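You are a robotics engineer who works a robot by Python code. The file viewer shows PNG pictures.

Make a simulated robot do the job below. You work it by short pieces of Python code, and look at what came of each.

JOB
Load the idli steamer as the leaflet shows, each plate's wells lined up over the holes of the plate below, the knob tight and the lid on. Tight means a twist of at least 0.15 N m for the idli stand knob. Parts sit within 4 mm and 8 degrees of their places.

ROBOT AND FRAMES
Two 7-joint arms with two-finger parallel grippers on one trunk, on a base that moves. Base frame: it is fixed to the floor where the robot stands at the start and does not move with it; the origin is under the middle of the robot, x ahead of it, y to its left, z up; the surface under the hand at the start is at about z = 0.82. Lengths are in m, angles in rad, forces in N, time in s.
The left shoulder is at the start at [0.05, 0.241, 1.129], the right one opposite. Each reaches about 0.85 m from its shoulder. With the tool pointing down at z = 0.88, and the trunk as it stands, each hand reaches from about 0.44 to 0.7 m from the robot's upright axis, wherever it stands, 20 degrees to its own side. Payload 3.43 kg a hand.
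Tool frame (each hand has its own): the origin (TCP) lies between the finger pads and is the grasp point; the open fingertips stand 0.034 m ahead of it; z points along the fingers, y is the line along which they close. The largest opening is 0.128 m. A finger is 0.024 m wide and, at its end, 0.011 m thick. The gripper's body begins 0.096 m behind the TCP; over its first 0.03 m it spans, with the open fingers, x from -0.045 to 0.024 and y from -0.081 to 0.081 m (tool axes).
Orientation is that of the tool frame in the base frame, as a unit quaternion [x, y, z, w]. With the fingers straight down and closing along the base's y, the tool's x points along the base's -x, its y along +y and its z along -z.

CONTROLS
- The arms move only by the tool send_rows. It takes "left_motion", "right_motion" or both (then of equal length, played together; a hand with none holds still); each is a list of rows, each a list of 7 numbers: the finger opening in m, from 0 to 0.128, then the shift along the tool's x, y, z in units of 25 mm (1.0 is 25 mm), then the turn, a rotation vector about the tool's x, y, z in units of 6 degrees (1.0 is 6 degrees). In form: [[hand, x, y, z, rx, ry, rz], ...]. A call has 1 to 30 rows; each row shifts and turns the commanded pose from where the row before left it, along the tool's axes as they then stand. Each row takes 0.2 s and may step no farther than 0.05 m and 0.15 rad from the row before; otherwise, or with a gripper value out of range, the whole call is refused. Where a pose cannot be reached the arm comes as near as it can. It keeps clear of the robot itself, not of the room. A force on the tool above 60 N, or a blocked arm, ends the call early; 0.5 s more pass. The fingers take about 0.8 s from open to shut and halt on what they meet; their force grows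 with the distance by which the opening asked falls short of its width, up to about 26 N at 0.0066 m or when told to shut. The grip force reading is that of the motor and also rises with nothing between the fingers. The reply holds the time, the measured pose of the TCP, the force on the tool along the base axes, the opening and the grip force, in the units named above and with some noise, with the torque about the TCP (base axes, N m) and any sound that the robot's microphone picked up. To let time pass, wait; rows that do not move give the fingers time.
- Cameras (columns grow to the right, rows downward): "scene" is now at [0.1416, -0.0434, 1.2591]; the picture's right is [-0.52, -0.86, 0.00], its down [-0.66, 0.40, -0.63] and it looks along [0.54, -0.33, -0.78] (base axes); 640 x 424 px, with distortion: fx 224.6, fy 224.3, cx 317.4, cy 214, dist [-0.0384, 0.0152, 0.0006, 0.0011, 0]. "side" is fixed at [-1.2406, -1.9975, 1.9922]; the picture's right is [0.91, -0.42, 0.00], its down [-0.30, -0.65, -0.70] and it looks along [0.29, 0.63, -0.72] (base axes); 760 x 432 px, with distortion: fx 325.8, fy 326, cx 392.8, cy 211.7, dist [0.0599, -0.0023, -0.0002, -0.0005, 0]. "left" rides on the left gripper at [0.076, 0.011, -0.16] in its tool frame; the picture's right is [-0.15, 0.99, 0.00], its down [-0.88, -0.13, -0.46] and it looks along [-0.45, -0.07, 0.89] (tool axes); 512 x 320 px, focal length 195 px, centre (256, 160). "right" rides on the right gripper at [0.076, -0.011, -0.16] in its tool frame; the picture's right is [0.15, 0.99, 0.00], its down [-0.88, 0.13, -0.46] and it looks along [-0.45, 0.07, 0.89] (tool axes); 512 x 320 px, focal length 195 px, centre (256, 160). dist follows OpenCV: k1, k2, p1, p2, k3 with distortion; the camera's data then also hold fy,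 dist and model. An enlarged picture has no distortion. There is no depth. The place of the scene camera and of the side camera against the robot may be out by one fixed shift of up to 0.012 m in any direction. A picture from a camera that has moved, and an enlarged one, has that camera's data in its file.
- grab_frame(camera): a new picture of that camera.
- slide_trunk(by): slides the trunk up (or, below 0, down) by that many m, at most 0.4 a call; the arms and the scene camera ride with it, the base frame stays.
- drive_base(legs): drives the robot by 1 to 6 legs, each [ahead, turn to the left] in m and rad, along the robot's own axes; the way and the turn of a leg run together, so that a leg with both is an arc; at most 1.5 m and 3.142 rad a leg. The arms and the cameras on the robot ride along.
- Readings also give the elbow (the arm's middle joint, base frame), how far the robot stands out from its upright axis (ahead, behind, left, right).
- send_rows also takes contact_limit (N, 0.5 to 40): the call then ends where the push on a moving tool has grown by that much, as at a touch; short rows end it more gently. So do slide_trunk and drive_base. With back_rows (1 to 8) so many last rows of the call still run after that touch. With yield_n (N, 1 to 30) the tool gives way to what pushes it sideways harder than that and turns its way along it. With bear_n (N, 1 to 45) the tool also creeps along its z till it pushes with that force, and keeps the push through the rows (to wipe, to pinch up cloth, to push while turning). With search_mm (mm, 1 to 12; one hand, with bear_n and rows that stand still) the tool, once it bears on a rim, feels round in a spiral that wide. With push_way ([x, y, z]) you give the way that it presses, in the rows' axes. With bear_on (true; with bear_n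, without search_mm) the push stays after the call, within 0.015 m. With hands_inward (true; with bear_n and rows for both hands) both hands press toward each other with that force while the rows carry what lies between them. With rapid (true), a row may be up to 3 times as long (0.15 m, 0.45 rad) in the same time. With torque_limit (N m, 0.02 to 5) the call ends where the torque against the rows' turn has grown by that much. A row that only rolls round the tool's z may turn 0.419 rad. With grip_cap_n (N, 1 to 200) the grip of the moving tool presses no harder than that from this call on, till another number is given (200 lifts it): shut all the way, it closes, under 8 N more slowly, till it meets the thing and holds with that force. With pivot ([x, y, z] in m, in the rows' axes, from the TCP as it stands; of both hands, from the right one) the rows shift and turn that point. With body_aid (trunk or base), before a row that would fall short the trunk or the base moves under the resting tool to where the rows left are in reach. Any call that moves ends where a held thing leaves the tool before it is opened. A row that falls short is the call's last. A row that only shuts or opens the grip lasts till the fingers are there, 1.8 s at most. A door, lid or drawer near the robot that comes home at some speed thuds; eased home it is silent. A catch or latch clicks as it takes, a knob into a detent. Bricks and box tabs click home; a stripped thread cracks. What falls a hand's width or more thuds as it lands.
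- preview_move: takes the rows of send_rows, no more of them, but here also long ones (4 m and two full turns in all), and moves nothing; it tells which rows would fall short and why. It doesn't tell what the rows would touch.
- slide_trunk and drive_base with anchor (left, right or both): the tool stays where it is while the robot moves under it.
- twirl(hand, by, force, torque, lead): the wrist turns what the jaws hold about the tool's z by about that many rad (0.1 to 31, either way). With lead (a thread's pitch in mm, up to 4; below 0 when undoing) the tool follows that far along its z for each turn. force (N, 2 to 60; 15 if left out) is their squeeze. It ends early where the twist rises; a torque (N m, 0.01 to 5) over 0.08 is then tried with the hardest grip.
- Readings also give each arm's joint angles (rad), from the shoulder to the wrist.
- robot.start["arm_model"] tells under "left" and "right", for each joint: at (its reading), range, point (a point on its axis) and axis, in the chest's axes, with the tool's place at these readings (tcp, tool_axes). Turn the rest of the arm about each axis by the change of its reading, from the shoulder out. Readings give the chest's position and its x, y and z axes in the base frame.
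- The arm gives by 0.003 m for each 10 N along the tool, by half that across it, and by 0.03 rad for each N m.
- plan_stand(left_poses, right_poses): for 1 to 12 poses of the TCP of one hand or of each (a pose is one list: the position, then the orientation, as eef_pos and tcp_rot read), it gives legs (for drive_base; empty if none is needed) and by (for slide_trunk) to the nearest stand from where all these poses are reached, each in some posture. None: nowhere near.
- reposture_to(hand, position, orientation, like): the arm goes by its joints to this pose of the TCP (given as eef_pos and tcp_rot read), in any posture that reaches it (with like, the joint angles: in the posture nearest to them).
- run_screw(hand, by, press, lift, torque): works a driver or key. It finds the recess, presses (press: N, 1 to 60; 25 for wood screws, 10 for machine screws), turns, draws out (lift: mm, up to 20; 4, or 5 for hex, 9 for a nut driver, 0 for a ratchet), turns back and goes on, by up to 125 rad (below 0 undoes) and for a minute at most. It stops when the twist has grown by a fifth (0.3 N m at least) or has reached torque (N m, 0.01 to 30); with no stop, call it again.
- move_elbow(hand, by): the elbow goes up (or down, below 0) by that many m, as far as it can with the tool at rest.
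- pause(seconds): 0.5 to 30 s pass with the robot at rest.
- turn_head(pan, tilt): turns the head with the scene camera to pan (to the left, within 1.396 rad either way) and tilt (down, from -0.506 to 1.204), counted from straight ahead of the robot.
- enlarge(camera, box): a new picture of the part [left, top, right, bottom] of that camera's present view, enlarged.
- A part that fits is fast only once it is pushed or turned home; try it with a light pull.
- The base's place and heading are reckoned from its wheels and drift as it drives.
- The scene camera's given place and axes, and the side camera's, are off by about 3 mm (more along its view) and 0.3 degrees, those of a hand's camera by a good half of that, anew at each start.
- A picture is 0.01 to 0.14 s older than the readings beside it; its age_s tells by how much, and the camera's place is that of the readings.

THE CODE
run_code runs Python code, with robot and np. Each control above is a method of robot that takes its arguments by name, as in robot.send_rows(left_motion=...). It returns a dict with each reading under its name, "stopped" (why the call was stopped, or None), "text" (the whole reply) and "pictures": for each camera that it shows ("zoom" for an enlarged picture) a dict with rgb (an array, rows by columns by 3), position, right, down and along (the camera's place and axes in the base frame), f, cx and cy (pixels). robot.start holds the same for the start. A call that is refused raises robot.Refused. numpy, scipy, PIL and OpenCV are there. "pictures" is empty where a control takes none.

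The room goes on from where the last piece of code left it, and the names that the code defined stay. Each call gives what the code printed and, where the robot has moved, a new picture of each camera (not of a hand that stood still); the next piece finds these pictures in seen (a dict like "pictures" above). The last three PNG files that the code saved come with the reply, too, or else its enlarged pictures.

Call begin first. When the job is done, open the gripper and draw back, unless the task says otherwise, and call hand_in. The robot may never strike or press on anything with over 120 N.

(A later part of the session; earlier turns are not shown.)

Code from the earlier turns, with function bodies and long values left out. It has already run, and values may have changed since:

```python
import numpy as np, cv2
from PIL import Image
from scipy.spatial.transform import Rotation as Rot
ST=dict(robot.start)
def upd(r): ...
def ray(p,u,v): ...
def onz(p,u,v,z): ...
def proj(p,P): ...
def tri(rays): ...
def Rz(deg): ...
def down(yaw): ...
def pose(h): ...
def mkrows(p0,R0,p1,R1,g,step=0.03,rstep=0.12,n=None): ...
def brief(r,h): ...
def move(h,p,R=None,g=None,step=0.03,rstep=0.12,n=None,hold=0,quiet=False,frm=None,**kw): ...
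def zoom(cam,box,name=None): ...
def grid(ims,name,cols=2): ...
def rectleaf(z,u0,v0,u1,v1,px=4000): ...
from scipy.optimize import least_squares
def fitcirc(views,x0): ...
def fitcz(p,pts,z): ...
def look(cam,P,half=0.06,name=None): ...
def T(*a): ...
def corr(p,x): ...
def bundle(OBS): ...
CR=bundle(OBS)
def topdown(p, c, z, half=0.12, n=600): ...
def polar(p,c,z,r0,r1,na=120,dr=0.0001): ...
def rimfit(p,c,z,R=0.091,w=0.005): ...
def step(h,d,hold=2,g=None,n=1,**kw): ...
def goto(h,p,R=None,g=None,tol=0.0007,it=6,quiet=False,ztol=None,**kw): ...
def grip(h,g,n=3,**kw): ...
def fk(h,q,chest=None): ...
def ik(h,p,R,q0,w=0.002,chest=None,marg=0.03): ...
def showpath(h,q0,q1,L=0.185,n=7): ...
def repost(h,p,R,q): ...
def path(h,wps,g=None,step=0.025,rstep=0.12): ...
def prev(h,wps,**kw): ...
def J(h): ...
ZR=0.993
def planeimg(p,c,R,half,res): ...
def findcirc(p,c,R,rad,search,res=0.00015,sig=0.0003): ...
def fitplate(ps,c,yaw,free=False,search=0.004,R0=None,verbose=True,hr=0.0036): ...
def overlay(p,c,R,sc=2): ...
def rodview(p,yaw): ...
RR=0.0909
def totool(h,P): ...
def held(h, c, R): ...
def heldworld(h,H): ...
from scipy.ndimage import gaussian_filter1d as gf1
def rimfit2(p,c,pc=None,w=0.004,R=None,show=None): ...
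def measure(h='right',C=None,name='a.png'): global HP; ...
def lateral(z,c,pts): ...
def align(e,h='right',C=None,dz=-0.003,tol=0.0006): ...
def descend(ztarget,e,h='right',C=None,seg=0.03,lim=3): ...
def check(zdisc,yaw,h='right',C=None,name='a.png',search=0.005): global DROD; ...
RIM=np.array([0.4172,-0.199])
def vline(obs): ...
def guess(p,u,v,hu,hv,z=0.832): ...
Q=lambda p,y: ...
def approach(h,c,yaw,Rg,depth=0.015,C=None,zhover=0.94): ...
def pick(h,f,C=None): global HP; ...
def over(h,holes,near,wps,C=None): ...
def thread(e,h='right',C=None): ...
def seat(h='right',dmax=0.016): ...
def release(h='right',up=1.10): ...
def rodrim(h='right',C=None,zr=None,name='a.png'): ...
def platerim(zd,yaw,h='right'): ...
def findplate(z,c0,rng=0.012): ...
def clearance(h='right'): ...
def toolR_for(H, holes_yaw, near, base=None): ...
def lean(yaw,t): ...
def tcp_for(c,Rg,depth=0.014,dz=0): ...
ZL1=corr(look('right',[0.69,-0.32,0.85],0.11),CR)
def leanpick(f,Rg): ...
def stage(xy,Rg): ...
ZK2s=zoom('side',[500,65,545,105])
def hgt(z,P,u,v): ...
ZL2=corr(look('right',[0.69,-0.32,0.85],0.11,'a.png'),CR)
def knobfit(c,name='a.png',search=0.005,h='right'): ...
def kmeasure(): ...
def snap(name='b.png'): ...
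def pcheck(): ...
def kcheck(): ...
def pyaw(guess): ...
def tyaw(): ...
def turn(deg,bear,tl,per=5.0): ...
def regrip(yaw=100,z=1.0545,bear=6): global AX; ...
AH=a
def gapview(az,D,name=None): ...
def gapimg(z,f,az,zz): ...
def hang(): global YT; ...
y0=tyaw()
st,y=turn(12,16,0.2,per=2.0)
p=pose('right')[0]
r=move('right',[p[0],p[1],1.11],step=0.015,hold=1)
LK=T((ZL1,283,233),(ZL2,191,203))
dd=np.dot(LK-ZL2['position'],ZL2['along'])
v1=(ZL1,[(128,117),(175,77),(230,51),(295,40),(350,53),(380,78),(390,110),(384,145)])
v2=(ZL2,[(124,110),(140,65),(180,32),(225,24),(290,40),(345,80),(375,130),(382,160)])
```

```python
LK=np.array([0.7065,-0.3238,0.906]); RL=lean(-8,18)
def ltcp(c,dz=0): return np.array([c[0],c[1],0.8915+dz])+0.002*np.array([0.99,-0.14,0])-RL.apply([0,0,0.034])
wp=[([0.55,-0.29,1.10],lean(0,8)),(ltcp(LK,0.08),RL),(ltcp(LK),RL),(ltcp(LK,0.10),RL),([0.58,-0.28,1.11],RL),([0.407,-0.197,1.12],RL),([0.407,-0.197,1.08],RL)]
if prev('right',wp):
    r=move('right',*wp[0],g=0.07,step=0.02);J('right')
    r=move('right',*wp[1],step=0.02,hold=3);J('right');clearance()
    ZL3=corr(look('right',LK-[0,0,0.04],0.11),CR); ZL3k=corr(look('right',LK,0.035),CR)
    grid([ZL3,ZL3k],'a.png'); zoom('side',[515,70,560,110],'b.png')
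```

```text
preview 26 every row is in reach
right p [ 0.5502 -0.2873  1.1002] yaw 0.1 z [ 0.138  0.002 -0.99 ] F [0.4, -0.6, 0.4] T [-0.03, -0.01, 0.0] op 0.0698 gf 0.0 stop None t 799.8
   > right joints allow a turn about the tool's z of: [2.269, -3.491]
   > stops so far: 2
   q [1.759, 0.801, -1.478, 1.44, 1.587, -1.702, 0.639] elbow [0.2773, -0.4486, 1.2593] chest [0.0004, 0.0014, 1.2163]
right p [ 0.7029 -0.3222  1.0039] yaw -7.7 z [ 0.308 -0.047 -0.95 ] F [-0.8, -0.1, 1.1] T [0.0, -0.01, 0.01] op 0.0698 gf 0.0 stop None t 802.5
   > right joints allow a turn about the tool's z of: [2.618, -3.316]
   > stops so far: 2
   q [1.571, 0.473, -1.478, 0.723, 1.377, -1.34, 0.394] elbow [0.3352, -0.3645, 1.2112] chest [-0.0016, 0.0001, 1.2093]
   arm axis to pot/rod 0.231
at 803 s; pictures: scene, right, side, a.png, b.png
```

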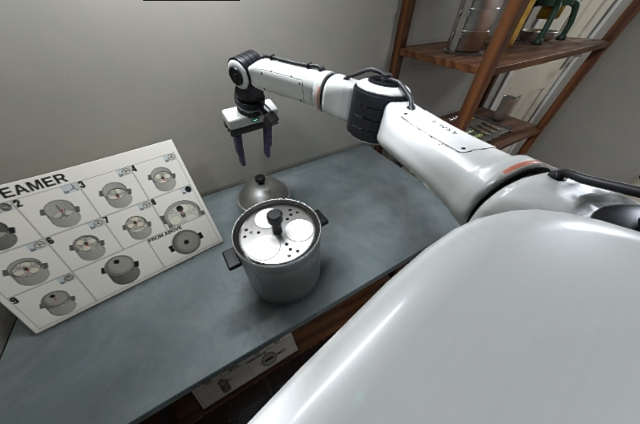

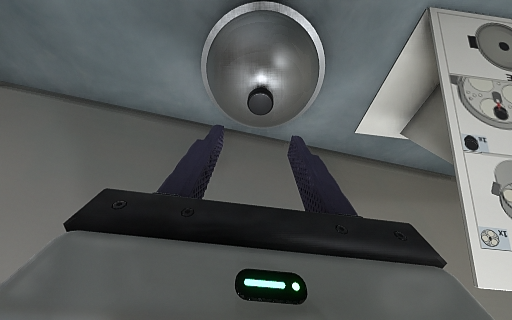

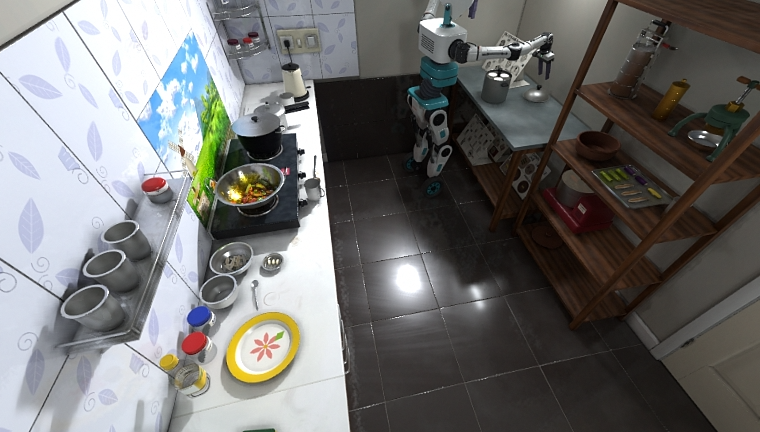

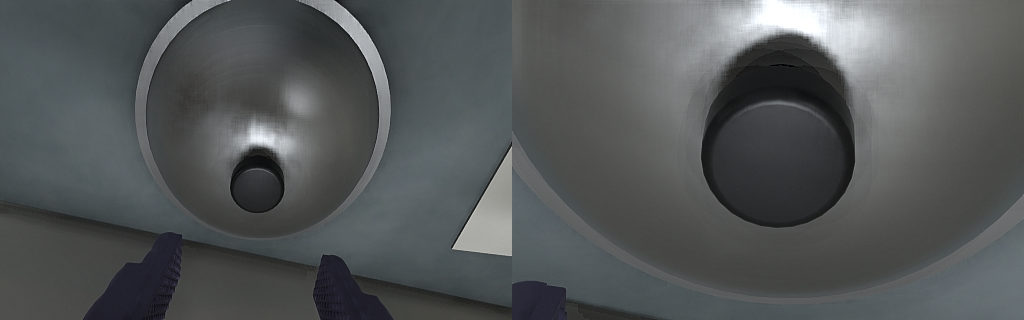

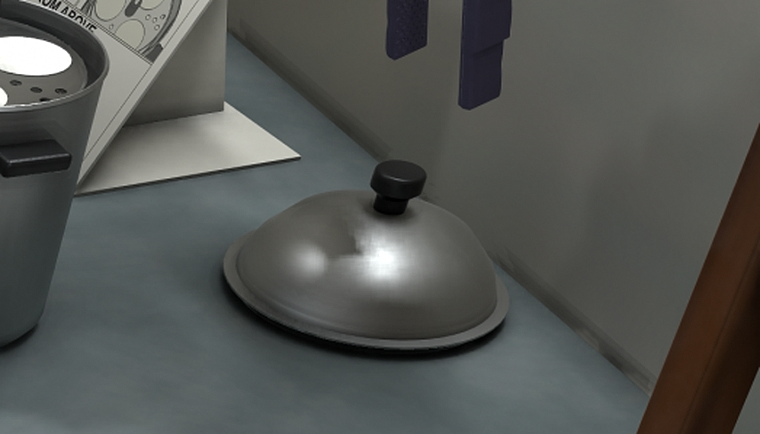

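```python
LK=T((ZL1,283,233),(ZL2,191,203),(ZL3k,266,164))
v3=(ZL3,[(136,105),(148,50),(180,8),(345,8),(378,50),(391,105),(380,160),(340,212),(265,239),(190,212),(150,165)])
print(fitcirc([v1,v2,v3],[0.707,-0.323,0.83,0.095])); print(fitcz(*v3,0.829))
LK[2]=0.906
r=move('right',ltcp(LK,0.035),RL,g=0.06,step=0.01,hold=2,contact_limit=4)
r=goto('right',ltcp(LK),RL,step=0.006,contact_limit=4,tol=0.001,ztol=0.0012,it=4);J('right');clearance()
z=corr(look('right',LK,0.04,'a.png'),CR); X,s=findcirc(z,LK,Rot.identity(),0.0145,0.005,res=0.0002); print(X,s,totool('right',X-[0,0,0.007]))
zoom('side',[525,75,550,100],'b.png');
```

```text
[ 0.7083 -0.3241  0.904 ] [0.0012 0.0014 0.0016]
(array([ 0.7063, -0.3228,  0.8285,  0.0936]), np.float64(0.00096))
(array([ 0.7058, -0.3223]), np.float64(0.0932))
right p [ 0.6976 -0.3216  0.9598] yaw -7.9 z [ 0.302 -0.043 -0.952] F [-0.4, -0.4, 0.3] T [-0.01, -0.01, -0.01] op 0.0597 gf 0.1 stop None t 804.9
   > right joints allow a turn about the tool's z of: [2.618, -3.316]
   > stops so far: 2
right p [ 0.6999 -0.3238  0.9245] yaw -7.9 z [ 0.312 -0.045 -0.949] F [0.1, 0.3, -0.4] T [-0.03, -0.01, -0.02] op 0.0597 gf 0.2 stop None t 810.1
   > right joints allow a turn about the tool's z of: [2.618, -3.316]
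   > stops so far: 2
   elbow [0.3326, -0.3699, 1.1757] err [-0.  -0.9  0.7]
   q [1.471, 0.483, -1.566, 0.735, 1.412, -1.185, 0.422] elbow [0.3326, -0.3699, 1.1757] chest [0.0005, -0.0006, 1.2053]
   arm axis to pot/rod 0.181
[ 0.70973428 -0.32346826  0.906     ] 0.5258536398065361 [-0.00117631  0.00173453  0.02725217]
at 810 s; pictures: scene, right, side, a.png, b.png
```

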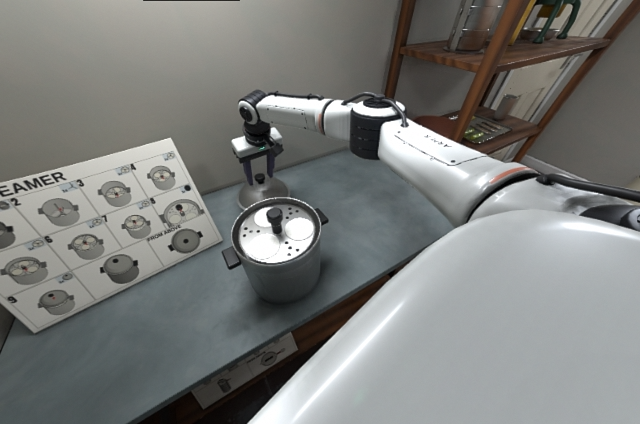

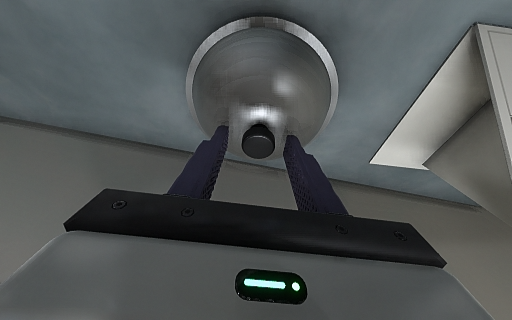

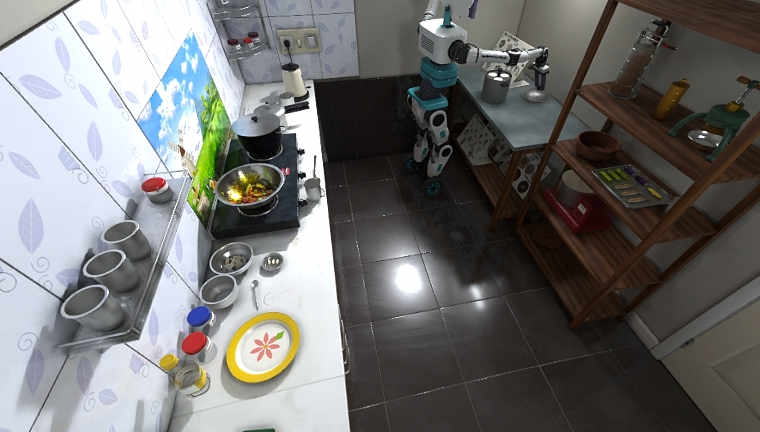

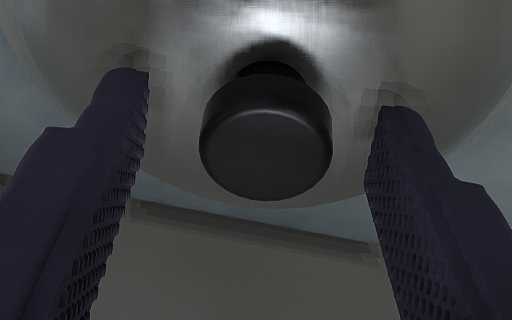

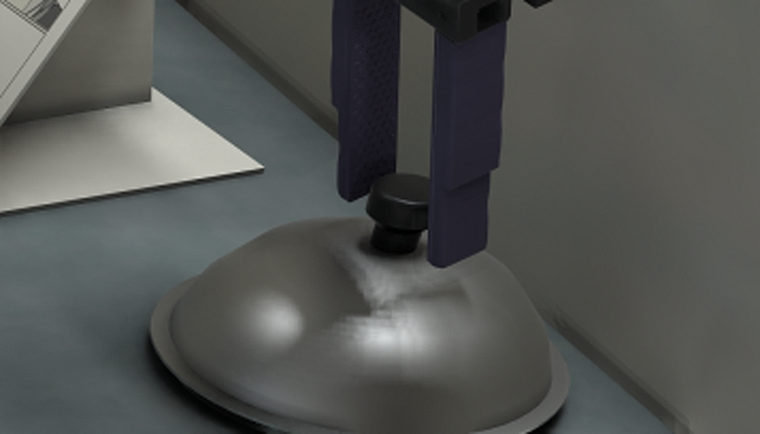

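```python
step('right',[0,0.0015,-0.002])
def edgefit(z,c,R_,rad,w=0.003,free='xyz',amask=None,show=None,sign=None):
    c=np.array(c,float); aa=np.arange(180)*2*np.pi/180; U=np.c_[np.cos(aa),np.sin(aa),0*aa]
    for it in range(2):
        rr=np.arange(rad-w,rad+w,0.0001)
        P=c+R_.apply((U[:,None,:]*rr[None,:,None]).reshape(-1,3)); uv=proj(z,P).reshape(180,len(rr),2).astype(np.float32)
        g=np.sqrt(cv2.remap(z['rgb'],uv[...,0],uv[...,1],cv2.INTER_CUBIC).astype(float).mean(2)+8)
        d=gf1(g,3,axis=1,order=1); d=abs(d) if sign is None else sign*d
        k=d.argmax(1); H_,W_=z['rgb'].shape[:2]
        ok=(d.max(1)>0.03)&(k>3)&(k<len(rr)-4)&(uv[:,:,0].min(1)>1)&(uv[:,:,0].max(1)<W_-2)&(uv[:,:,1].min(1)>1)&(uv[:,:,1].max(1)<H_-2)
        if amask is not None: ok&=amask(R_.apply(U))
        pts=uv[np.arange(180),k][ok]; rs=[ray(z,*p) for p in pts]; o=rs[0][0]; D=np.array([r[1] for r in rs])
        def unp(x):
            return c+[x[0],x[1],x[2]*('z' in free)],Rot.from_rotvec([x[3]*('t' in free),x[4]*('t' in free),0])*R_,rad+x[5]*('r' in free)
        def res(x):
            c2,R2,r2=unp(x);n=R2.apply([0,0,1]);t=((c2-o)@n)/(D@n); return np.r_[np.linalg.norm(o+D*t[:,None]-c2,axis=1)-r2,1e-4*x]
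        f=least_squares(res,np.zeros(6),loss='cauchy',f_scale=0.0002,x_scale=[.001]*3+[.01]*2+[.001]); c,R_,rad=unp(f.x); w=0.002
    inl=abs(f.fun[:-6])<0.0004
    if show is not None:
        for p in pts[inl]: cv2.circle(show,tuple(int(round((v+0.5)*2-0.5)) for v in p),1,(255,0,0),-1)
    print('edge c',c.round(4),'r %.4f'%rad,'n',R_.apply([0,0,1]).round(3),'inl',inl.sum(),len(inl)); return c,R_,rad
near=lambda U:U@np.array([-0.99,0.14,0])>-0.35
z=corr(look('right',[0.695,-0.323,0.835],0.125),CR); im=cv2.resize(z['rgb'],None,fx=2,fy=2,interpolation=cv2.INTER_CUBIC)
c_,_,RLO=edgefit(z,[0.7065,-0.3228,0.8285],Rot.identity(),0.0934,free='xyr',amask=near,show=im)
Image.fromarray(im).save('b.png')
grip('right',0.042,2); grip('right',0.0,4)
p0=pose('right')[0]
r=move('right',p0+[0,0,0.03],step=0.006,hold=3); r=upd(robot.pause(seconds=0.7)); brief(r,'right')
c1=c_+pose('right')[0]-p0
z=corr(look('right',c1+[-0.012,0,0.006],0.125),CR); im=cv2.resize(z['rgb'],None,fx=2,fy=2,interpolation=cv2.INTER_CUBIC)
c2,R2,_=edgefit(z,c1,Rot.identity(),RLO,w=0.004,free='xyzt',amask=near,show=im); edgefit(z,c1,Rot.identity(),RLO,w=0.004,free='xyz',amask=near);print(c1)
Image.fromarray(im).save('a.png'); zoom('side',[515,70,560,110],'c.png');
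```

```text
edge c [ 0.7057 -0.323   0.8285] r 0.0939 n [0. 0. 1.] inl 103 105
right p [ 0.6994 -0.3224  0.9213] yaw -7.9 z [ 0.312 -0.045 -0.949] F [0.0, -0.1, -0.6] T [-0.01, 0.03, -0.02] op 0.0419 gf 0.0 stop None t 811.8
   > right joints allow a turn about the tool's z of: [2.618, -3.316]
   > stops so far: 2
right p [ 0.6994 -0.3221  0.9213] yaw -7.7 z [ 0.31  -0.047 -0.95 ] F [0.2, 0.5, 0.5] T [-0.03, 0.0, 0.02] op 0.0327 gf 26.7 stop None t 813.2
   > right joints allow a turn about the tool's z of: [2.618, -3.316]
   > stops so far: 2
right p [ 0.6993 -0.3226  0.9538] yaw -7.9 z [ 0.31  -0.045 -0.95 ] F [-1.2, -0.1, -1.5] T [0.04, -0.01, -0.01] op 0.0327 gf 26.7 stop None t 815.2
   > right joints allow a turn about the tool's z of: [2.618, -3.316]
   > stops so far: 2
right p [ 0.6993 -0.3226  0.9537] yaw -7.9 z [ 0.31  -0.045 -0.95 ] F [0.7, -0.8, -1.6] T [-0.02, 0.01, 0.05] op 0.0327 gf 26.4 stop None t 815.9
   > stops so far: 2
edge c [ 0.7059 -0.3247  0.8597] r 0.0939 n [0.004 0.    1.   ] inl 101 105
edge c [ 0.706  -0.3247  0.8597] r 0.0939 n [0. 0. 1.] inl 101 103
[ 0.7055954  -0.32347954  0.8609    ]
at 816 s; pictures: scene, right, side, b.png, a.png, c.png
```

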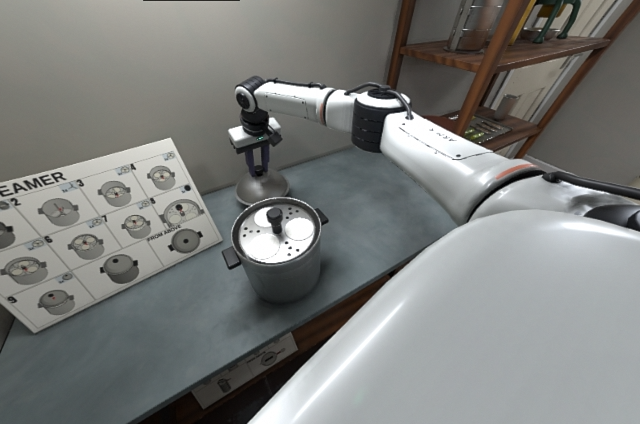

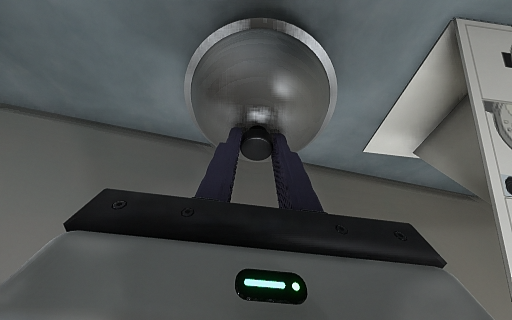

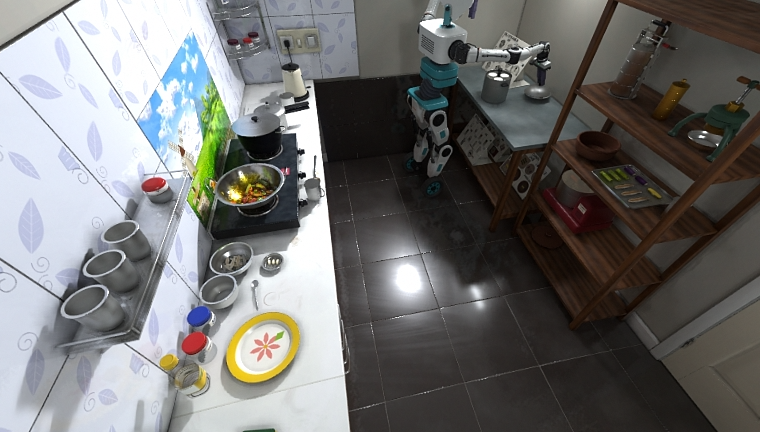

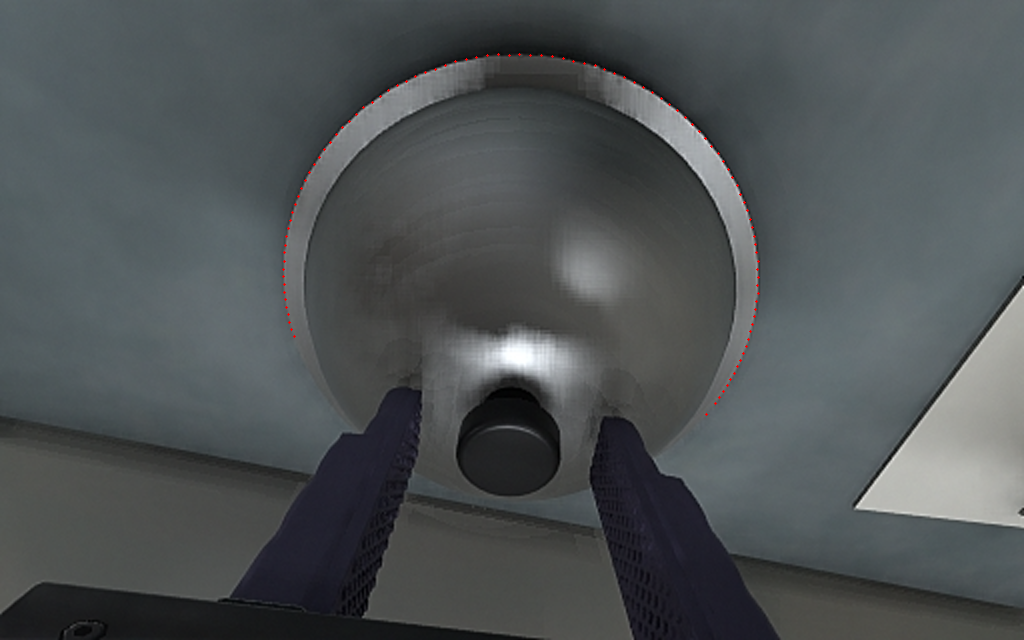

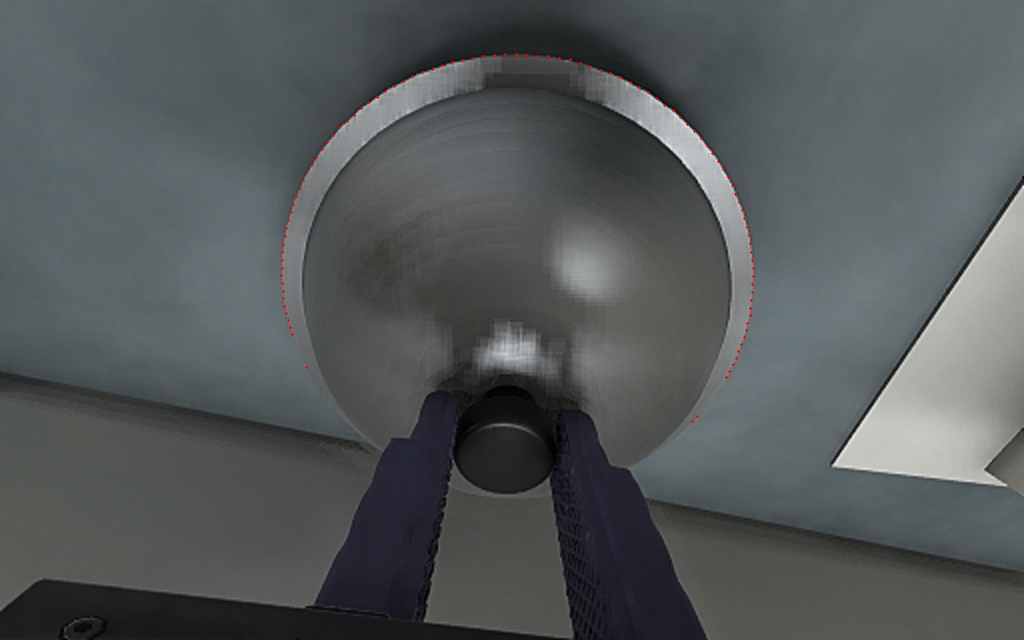

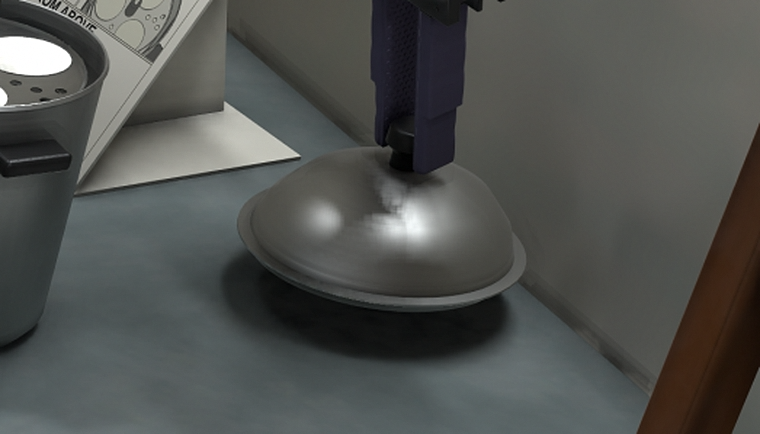

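```python
HL=(np.array([0.7058,-0.324,0.860])-pose('right')[0])
tp=np.r_[RIM,1.066]-HL;print(tp)
wp=[([0.66,-0.32,1.05],RL),([0.62,-0.30,1.16],RL),(tp,RL)]
def lmeasure(name='a.png'):
    c1=pose('right')[0]+HL
    z=corr(look('right',c1+[-0.02,0,0.0],0.125),CR); im=cv2.resize(z['rgb'],None,fx=2,fy=2,interpolation=cv2.INTER_CUBIC)
    c2,_,_=edgefit(z,c1,Rot.identity(),RLO,w=0.003,free='xyz',amask=near,show=im)
    # rim: only the part the lid does not hide
    c=RIM.copy()
    for it,w in enumerate((0.004,0.0025)):
        pim,aa,rr=polar(z,c,ZR,RR-w,RR+w,na=360); g=pim.astype(float).mean(2); g=gf1(g,5,axis=1)-gf1(g,18,axis=1); k=g.argmax(1)
        Pw=np.c_[c[0]+RR*np.cos(aa),c[1]+RR*np.sin(aa),np.full(len(aa),ZR)];o=z['position'];Q=o+(Pw-o)*(c2[2]-o[2])/(ZR-o[2])
        ok=(g.max(1)>3)&(k>2)&(k<len(rr)-3)&(np.hypot(Q[:,0]-c2[0],Q[:,1]-c2[1])>RLO+0.003)
        if ok.sum()<10: print('rim hidden'); Image.fromarray(im).save(name); return None,c2
        f=least_squares(lambda x:x[0]*np.cos(aa[ok])+x[1]*np.sin(aa[ok])+RR-rr[k][ok],[0,0],loss='cauchy',f_scale=0.0003); c=c+f.x
    inl=abs(f.fun)<0.0005; a=aa[ok][inl]
    for uv in proj(z,np.c_[c[0]+RR*np.cos(a),c[1]+RR*np.sin(a),np.full(len(a),ZR)]): cv2.circle(im,tuple(int(round((v+0.5)*2-0.5)) for v in uv),1,(0,255,0),-1)
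    Image.fromarray(im).save(name); e=c-c2[:2]; print('rim',c.round(4),inl.sum(),ok.sum(),'need mm',(e*1000).round(2),'TCP',pose('right')[0]); return e,c2
if prev('right',wp+[(tp-[0,0,0.075],RL)]):
    for w_ in wp[:2]: r=move('right',*w_,step=0.02);J('right')
    if pose('right')[0][2]>1.152 and not r['stopped']:
        r=move('right',tp,RL,step=0.015,hold=2);J('right')
        r=goto('right',np.r_[RIM,1.025]-HL,RL,step=0.008,contact_limit=3,tol=0.001);J('right')
        e,c2=lmeasure()
        zs=look('scene',[0.417,-0.198,1.02],0.085); zd=zoom('side',[478,55,518,92]); Image.fromarray(zs['rgb']).save('b.png');Image.fromarray(zd['rgb']).save('c.png')
```

```text
[ 0.4107 -0.1976  1.1597]
preview 14 every row is in reach
right p [ 0.661  -0.3201  1.0501] yaw -7.9 z [ 0.304 -0.041 -0.952] F [-0.4, 0.6, -1.7] T [-0.01, -0.01, -0.03] op 0.0327 gf 26.0 stop None t 817.4
   > right joints allow a turn about the tool's z of: [2.443, -3.491]
   > stops so far: 2
   q [1.677, 0.646, -1.531, 1.054, 1.435, -1.438, 0.55] elbow [0.3075, -0.4117, 1.2363] chest [0.0006, -0.0006, 1.2055]
right p [ 0.6184 -0.2998  1.1606] yaw -7.9 z [ 0.304 -0.041 -0.952] F [0.1, 0.4, -1.3] T [0.01, 0.04, 0.0] op 0.0327 gf 26.0 stop None t 819.0
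   > right joints allow a turn about the tool's z of: [2.269, -3.491]
   > stops so far: 2
   q [1.85, 0.667, -1.461, 1.176, 1.48, -1.667, 0.635] elbow [0.2975, -0.4173, 1.2788] chest [0.0005, 0.0, 1.2108]
right p [ 0.4144 -0.1973  1.1574] yaw -8.3 z [ 0.304 -0.046 -0.952] F [-0.1, 0.2, -1.5] T [-0.01, 0.02, 0.0] op 0.0327 gf 25.9 stop None t 822.7
   > right joints allow a turn about the tool's z of: [1.571, -4.363]
   > stops so far: 2
   q [1.932, 0.843, -1.367, 2.075, 1.707, -1.808, 1.388] elbow [0.2533, -0.4574, 1.2914] chest [0.0005, 0.0, 1.2107]
right p [ 0.4111 -0.1981  1.1183] yaw -7.6 z [ 0.302 -0.042 -0.952] F [0.7, -1.0, -1.9] T [0.04, -0.03, -0.01] op 0.0327 gf 25.8 stop None t 830.5
   > right joints allow a turn about the tool's z of: [1.571, -4.363]
   > stops so far: 2
   elbow [0.255, -0.4647, 1.2715] err [ 0.4 -0.5 -0.4]
   q [1.854, 0.874, -1.398, 2.159, 1.63, -1.747, 1.412] elbow [0.255, -0.4647, 1.2715] chest [0.0004, -0.0001, 1.2107]
edge c [ 0.4183 -0.1991  1.0261] r 0.0939 n [0. 0. 1.] inl 109 111
rim hidden
at 831 s; pictures: scene, right, side, a.png, b.png, c.png
```

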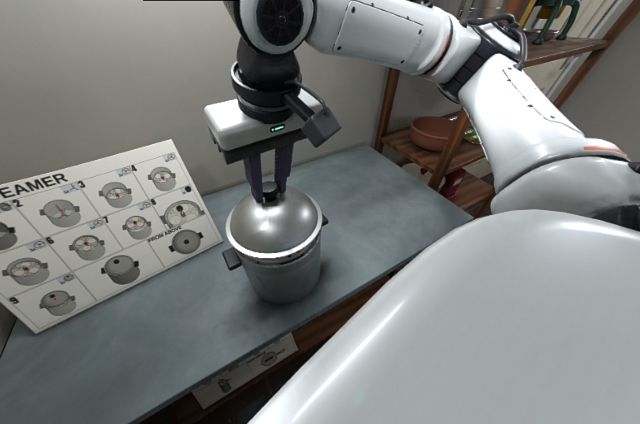

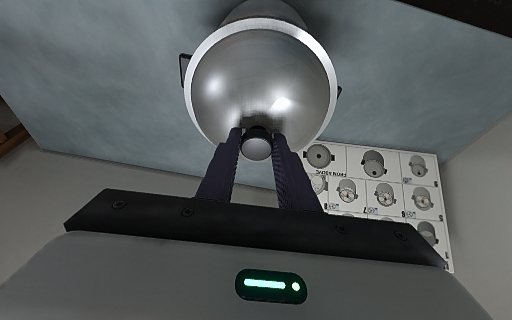

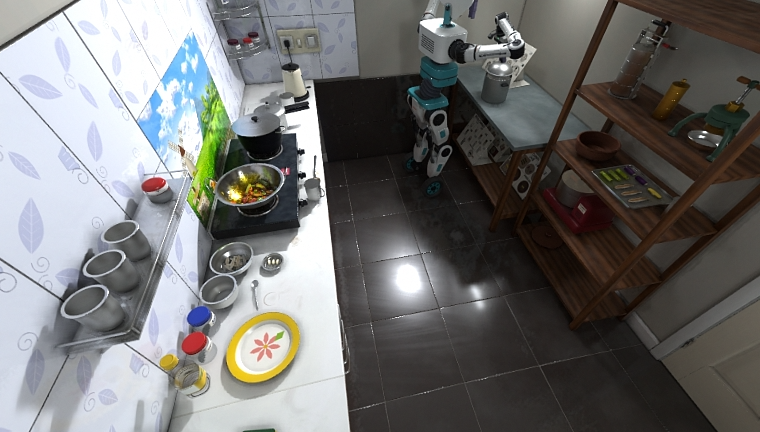

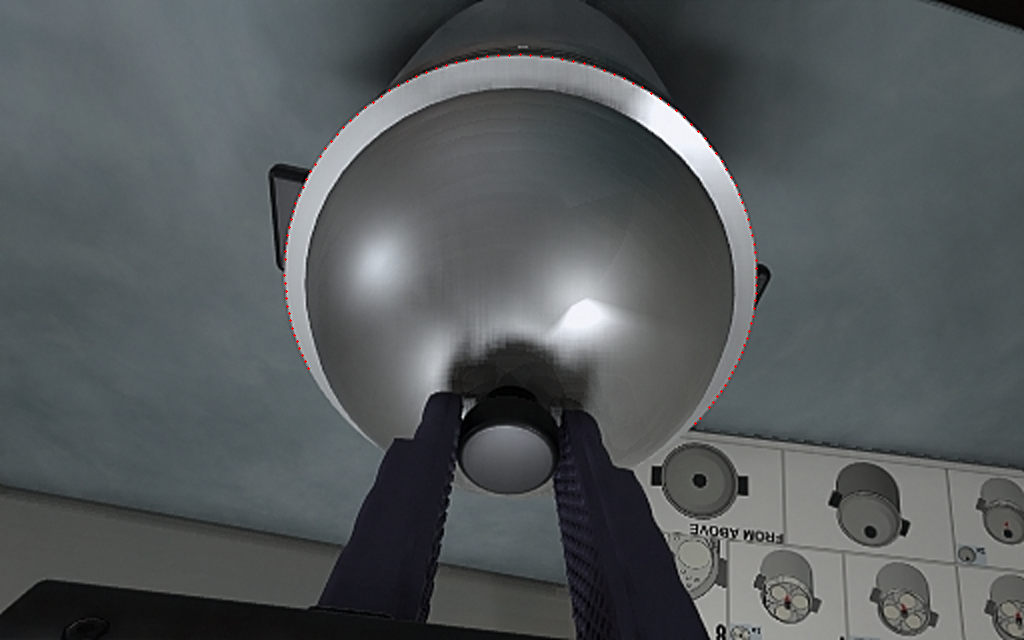

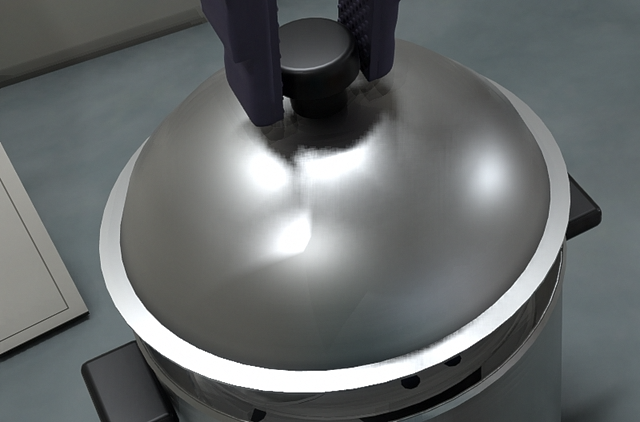

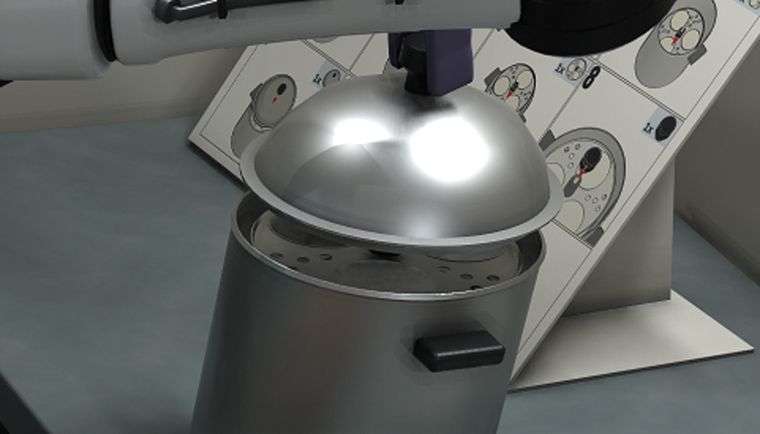

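```python
r=goto('right',np.r_[RIM-[0.0004,0],1.008]-HL,RL,step=0.004,contact_limit=3,tol=0.0007)
c1=pose('right')[0]+HL
z=corr(look('right',c1+[-0.02,0,0.0],0.125),CR); c2,_,_=edgefit(z,c1,Rot.identity(),RLO,w=0.003,free='xyz',amask=near)
grid([topdown(z,c2,0.965,0.14,700),topdown(AH,rimfit2(AH,RIM)[0],0.965,0.14,700)],'a.png')
if not r['stopped']:
    r=step('right',[0,0,-0.02],n=17,hold=0,contact_limit=3); brief(r,'right'); upd(robot.pause(seconds=0.6))
    print('flange',pose('right')[0]+HL,ST['right_ft_force'],ST['right_ft_torque'])
zs=look('scene',[0.417,-0.198,1.0],0.095,'b.png'); zd=zoom('side',[478,55,518,92],'c.png')
```

```text
right p [ 0.4104 -0.1977  1.1015] yaw -7.9 z [ 0.302 -0.043 -0.952] F [-0.3, 0.3, -1.9] T [-0.03, 0.01, -0.01] op 0.0327 gf 25.9 stop None t 833.7
   > right joints allow a turn about the tool's z of: [1.571, -4.363]
   > stops so far: 2
   elbow [0.2546, -0.4697, 1.2661] err [ 0.1 -0.1 -0.2]
edge c [ 0.4178 -0.1991  1.0074] r 0.0939 n [0. 0. 1.] inl 111 111
right p [ 0.4109 -0.198   1.0909] yaw -7.9 z [ 0.302 -0.043 -0.952] F [-0.3, 0.1, -0.7] T [0.0, 0.1, -0.04] op 0.0327 gf 25.4 stop stopped in row 12 (right hand): the force on the tool changed by as much as was asked; the commanded pose now lies on the row's line, as far along as the tool got t 836.6
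   > right joints allow a turn about the tool's z of: [1.571, -4.363]
   > stops so far: 2
   > stopped in row 12 (right hand): the force on the tool changed by as much as was asked; the commanded pose now lies on the row's line, as far along as the tool got
flange [ 0.4175 -0.1993  0.9972] [-0.9, 0.1, -2.3] [0.04, 0.09, 0.0]
at 837 s; pictures: scene, right, side, a.png, b.png, c.png
```

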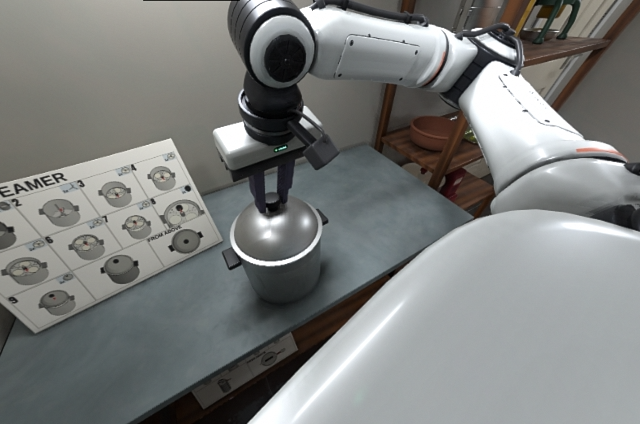

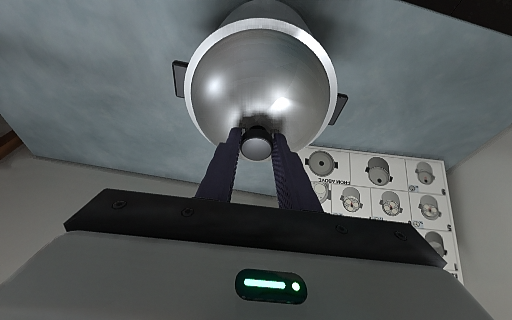

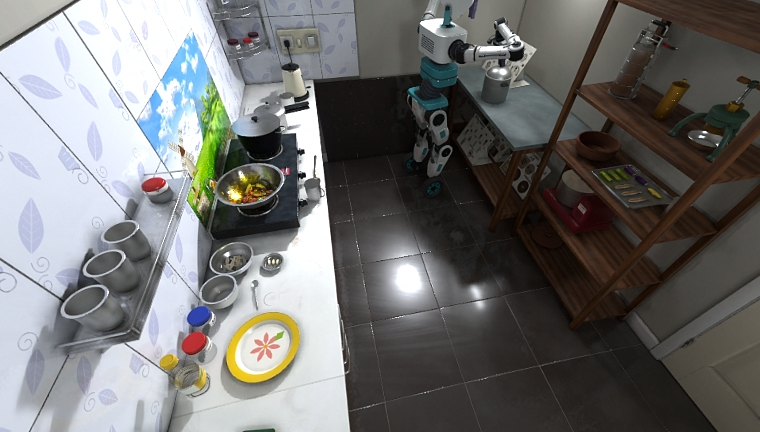

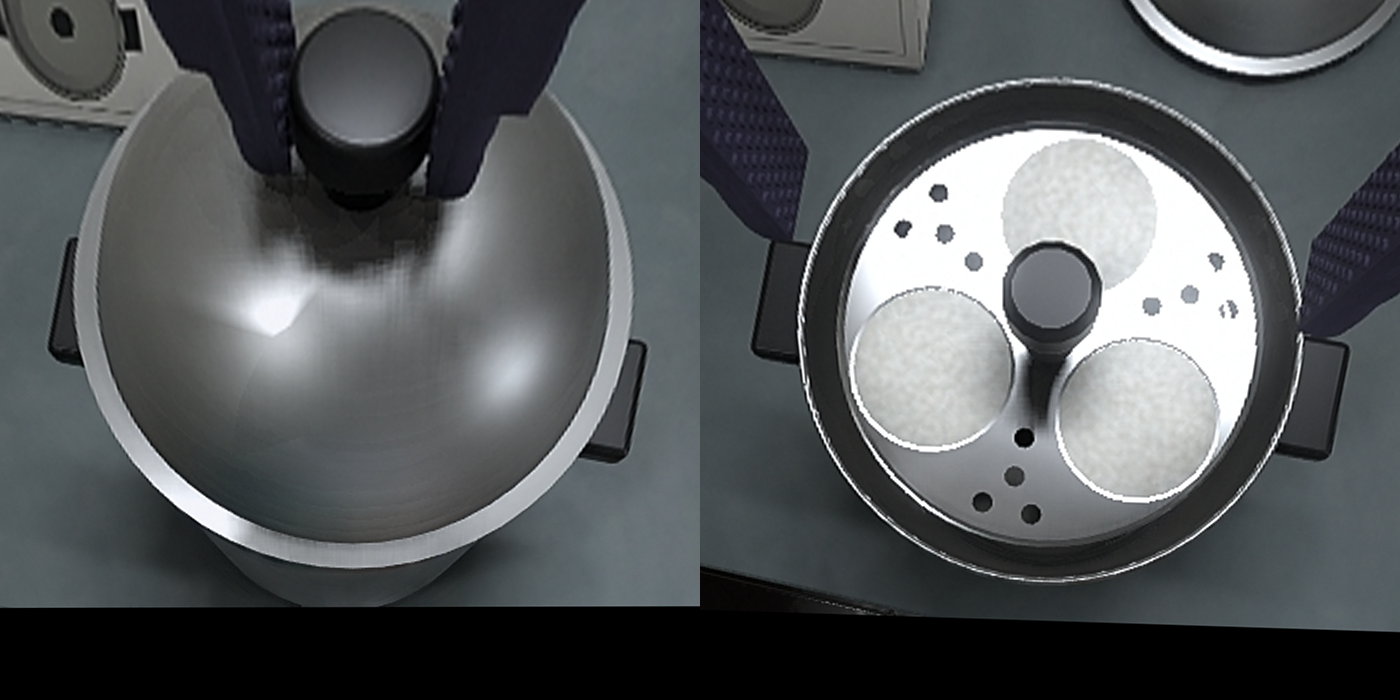

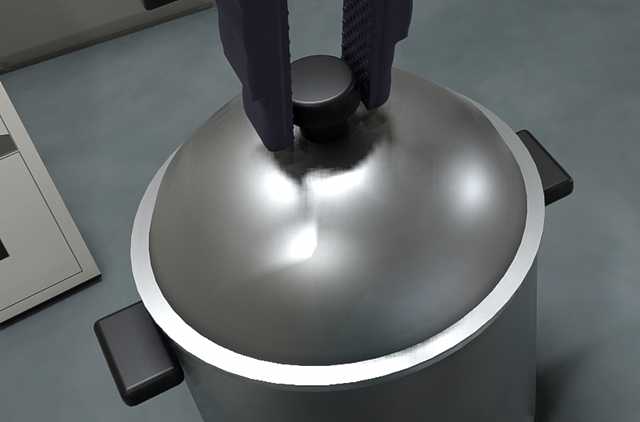

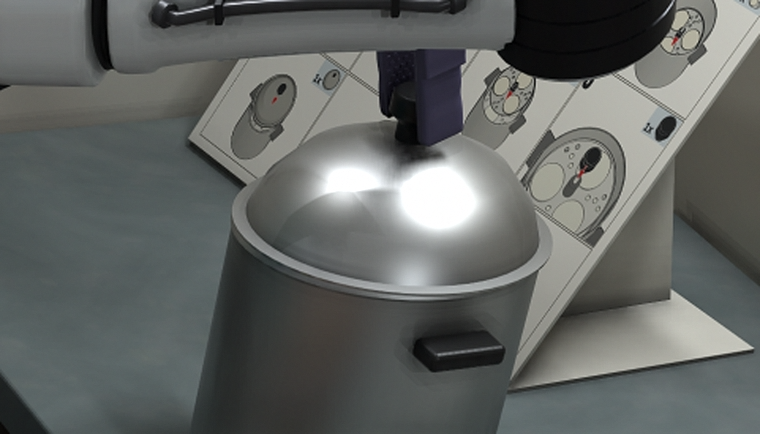

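```python
for i in range(6):
    step('right',[-0.0002,0.0002,-0.001] if i<2 else [0,0,-0.001]); upd(robot.pause(seconds=0.5)); print(pose('right')[0]+HL,ST['right_ft_force'],ST['right_ft_torque'])
    if ST['right_ft_force'][2]>4: break
grip('right',0.038,3); grip('right',0.06,2)
r=move('right',pose('right')[0]+[0,0,0.05],step=0.012,hold=2)
r=move('right',[0.405,-0.198,1.16],down(-8),g=0.11,hold=3);J('right')
z=corr(look('right',[0.41,-0.198,0.995],0.125),CR); im=cv2.resize(z['rgb'],None,fx=2,fy=2,interpolation=cv2.INTER_CUBIC)
c2,_,_=edgefit(z,np.r_[RIM,0.994],Rot.identity(),RLO,w=0.004,free='xyzt',show=im); Image.fromarray(im).save('a.png')
zs=look('scene',[0.417,-0.198,1.0],0.095,'b.png'); zd=zoom('side',[478,55,518,92],'c.png')
```

```text
[ 0.4176 -0.1993  0.9964] [-0.8, 0.3, -0.6] [-0.01, -0.01, -0.02]
[ 0.4172 -0.199   0.9959] [-1.3, -0.1, 0.7] [-0.03, -0.02, 0.01]
[ 0.4172 -0.199   0.9959] [-0.1, 1.0, 1.9] [-0.03, 0.02, 0.05]
[ 0.4172 -0.1989  0.9959] [-1.8, -1.9, 6.7] [-0.07, 0.02, 0.03]
right p [ 0.4115 -0.1959  1.0892] yaw -7.9 z [ 0.306 -0.045 -0.951] F [-0.4, -0.9, -0.1] T [-0.02, -0.01, 0.03] op 0.0379 gf 0.1 stop None t 843.5
   > right joints allow a turn about the tool's z of: [1.571, -4.363]
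   > stops so far: 2
right p [ 0.4115 -0.1959  1.0893] yaw -7.9 z [ 0.306 -0.045 -0.951] F [-0.7, 0.1, 0.5] T [0.02, -0.01, 0.0] op 0.0598 gf 0.1 stop None t 844.3
   > right joints allow a turn about the tool's z of: [1.571, -4.363]
   > stops so far: 2
right p [ 0.4101 -0.1976  1.1367] yaw -7.9 z [ 0.306 -0.043 -0.951] F [0.3, 0.4, 0.8] T [0.0, 0.0, 0.02] op 0.0598 gf 0.0 stop None t 846.0
   > right joints allow a turn about the tool's z of: [1.571, -4.363]
   > stops so far: 2
right p [ 0.407  -0.1982  1.1582] yaw -7.8 z [ 0.004 -0.002 -1.   ] F [0.1, -0.4, -0.4] T [0.02, -0.02, 0.02] op 0.1103 gf 0.0 stop None t 847.3
   > right joints allow a turn about the tool's z of: [2.094, -4.189]
   > stops so far: 2
   q [2.002, 0.787, -1.504, 1.827, 1.969, -1.843, 1.243] elbow [0.2595, -0.4476, 1.3096] chest [-0.0007, 0.0002, 1.2082]
edge c [ 0.4183 -0.2     0.9957] r 0.0939 n [0.005 0.003 1.   ] inl 177 179
at 847 s; pictures: scene, right, side, a.png, b.png, c.png
```

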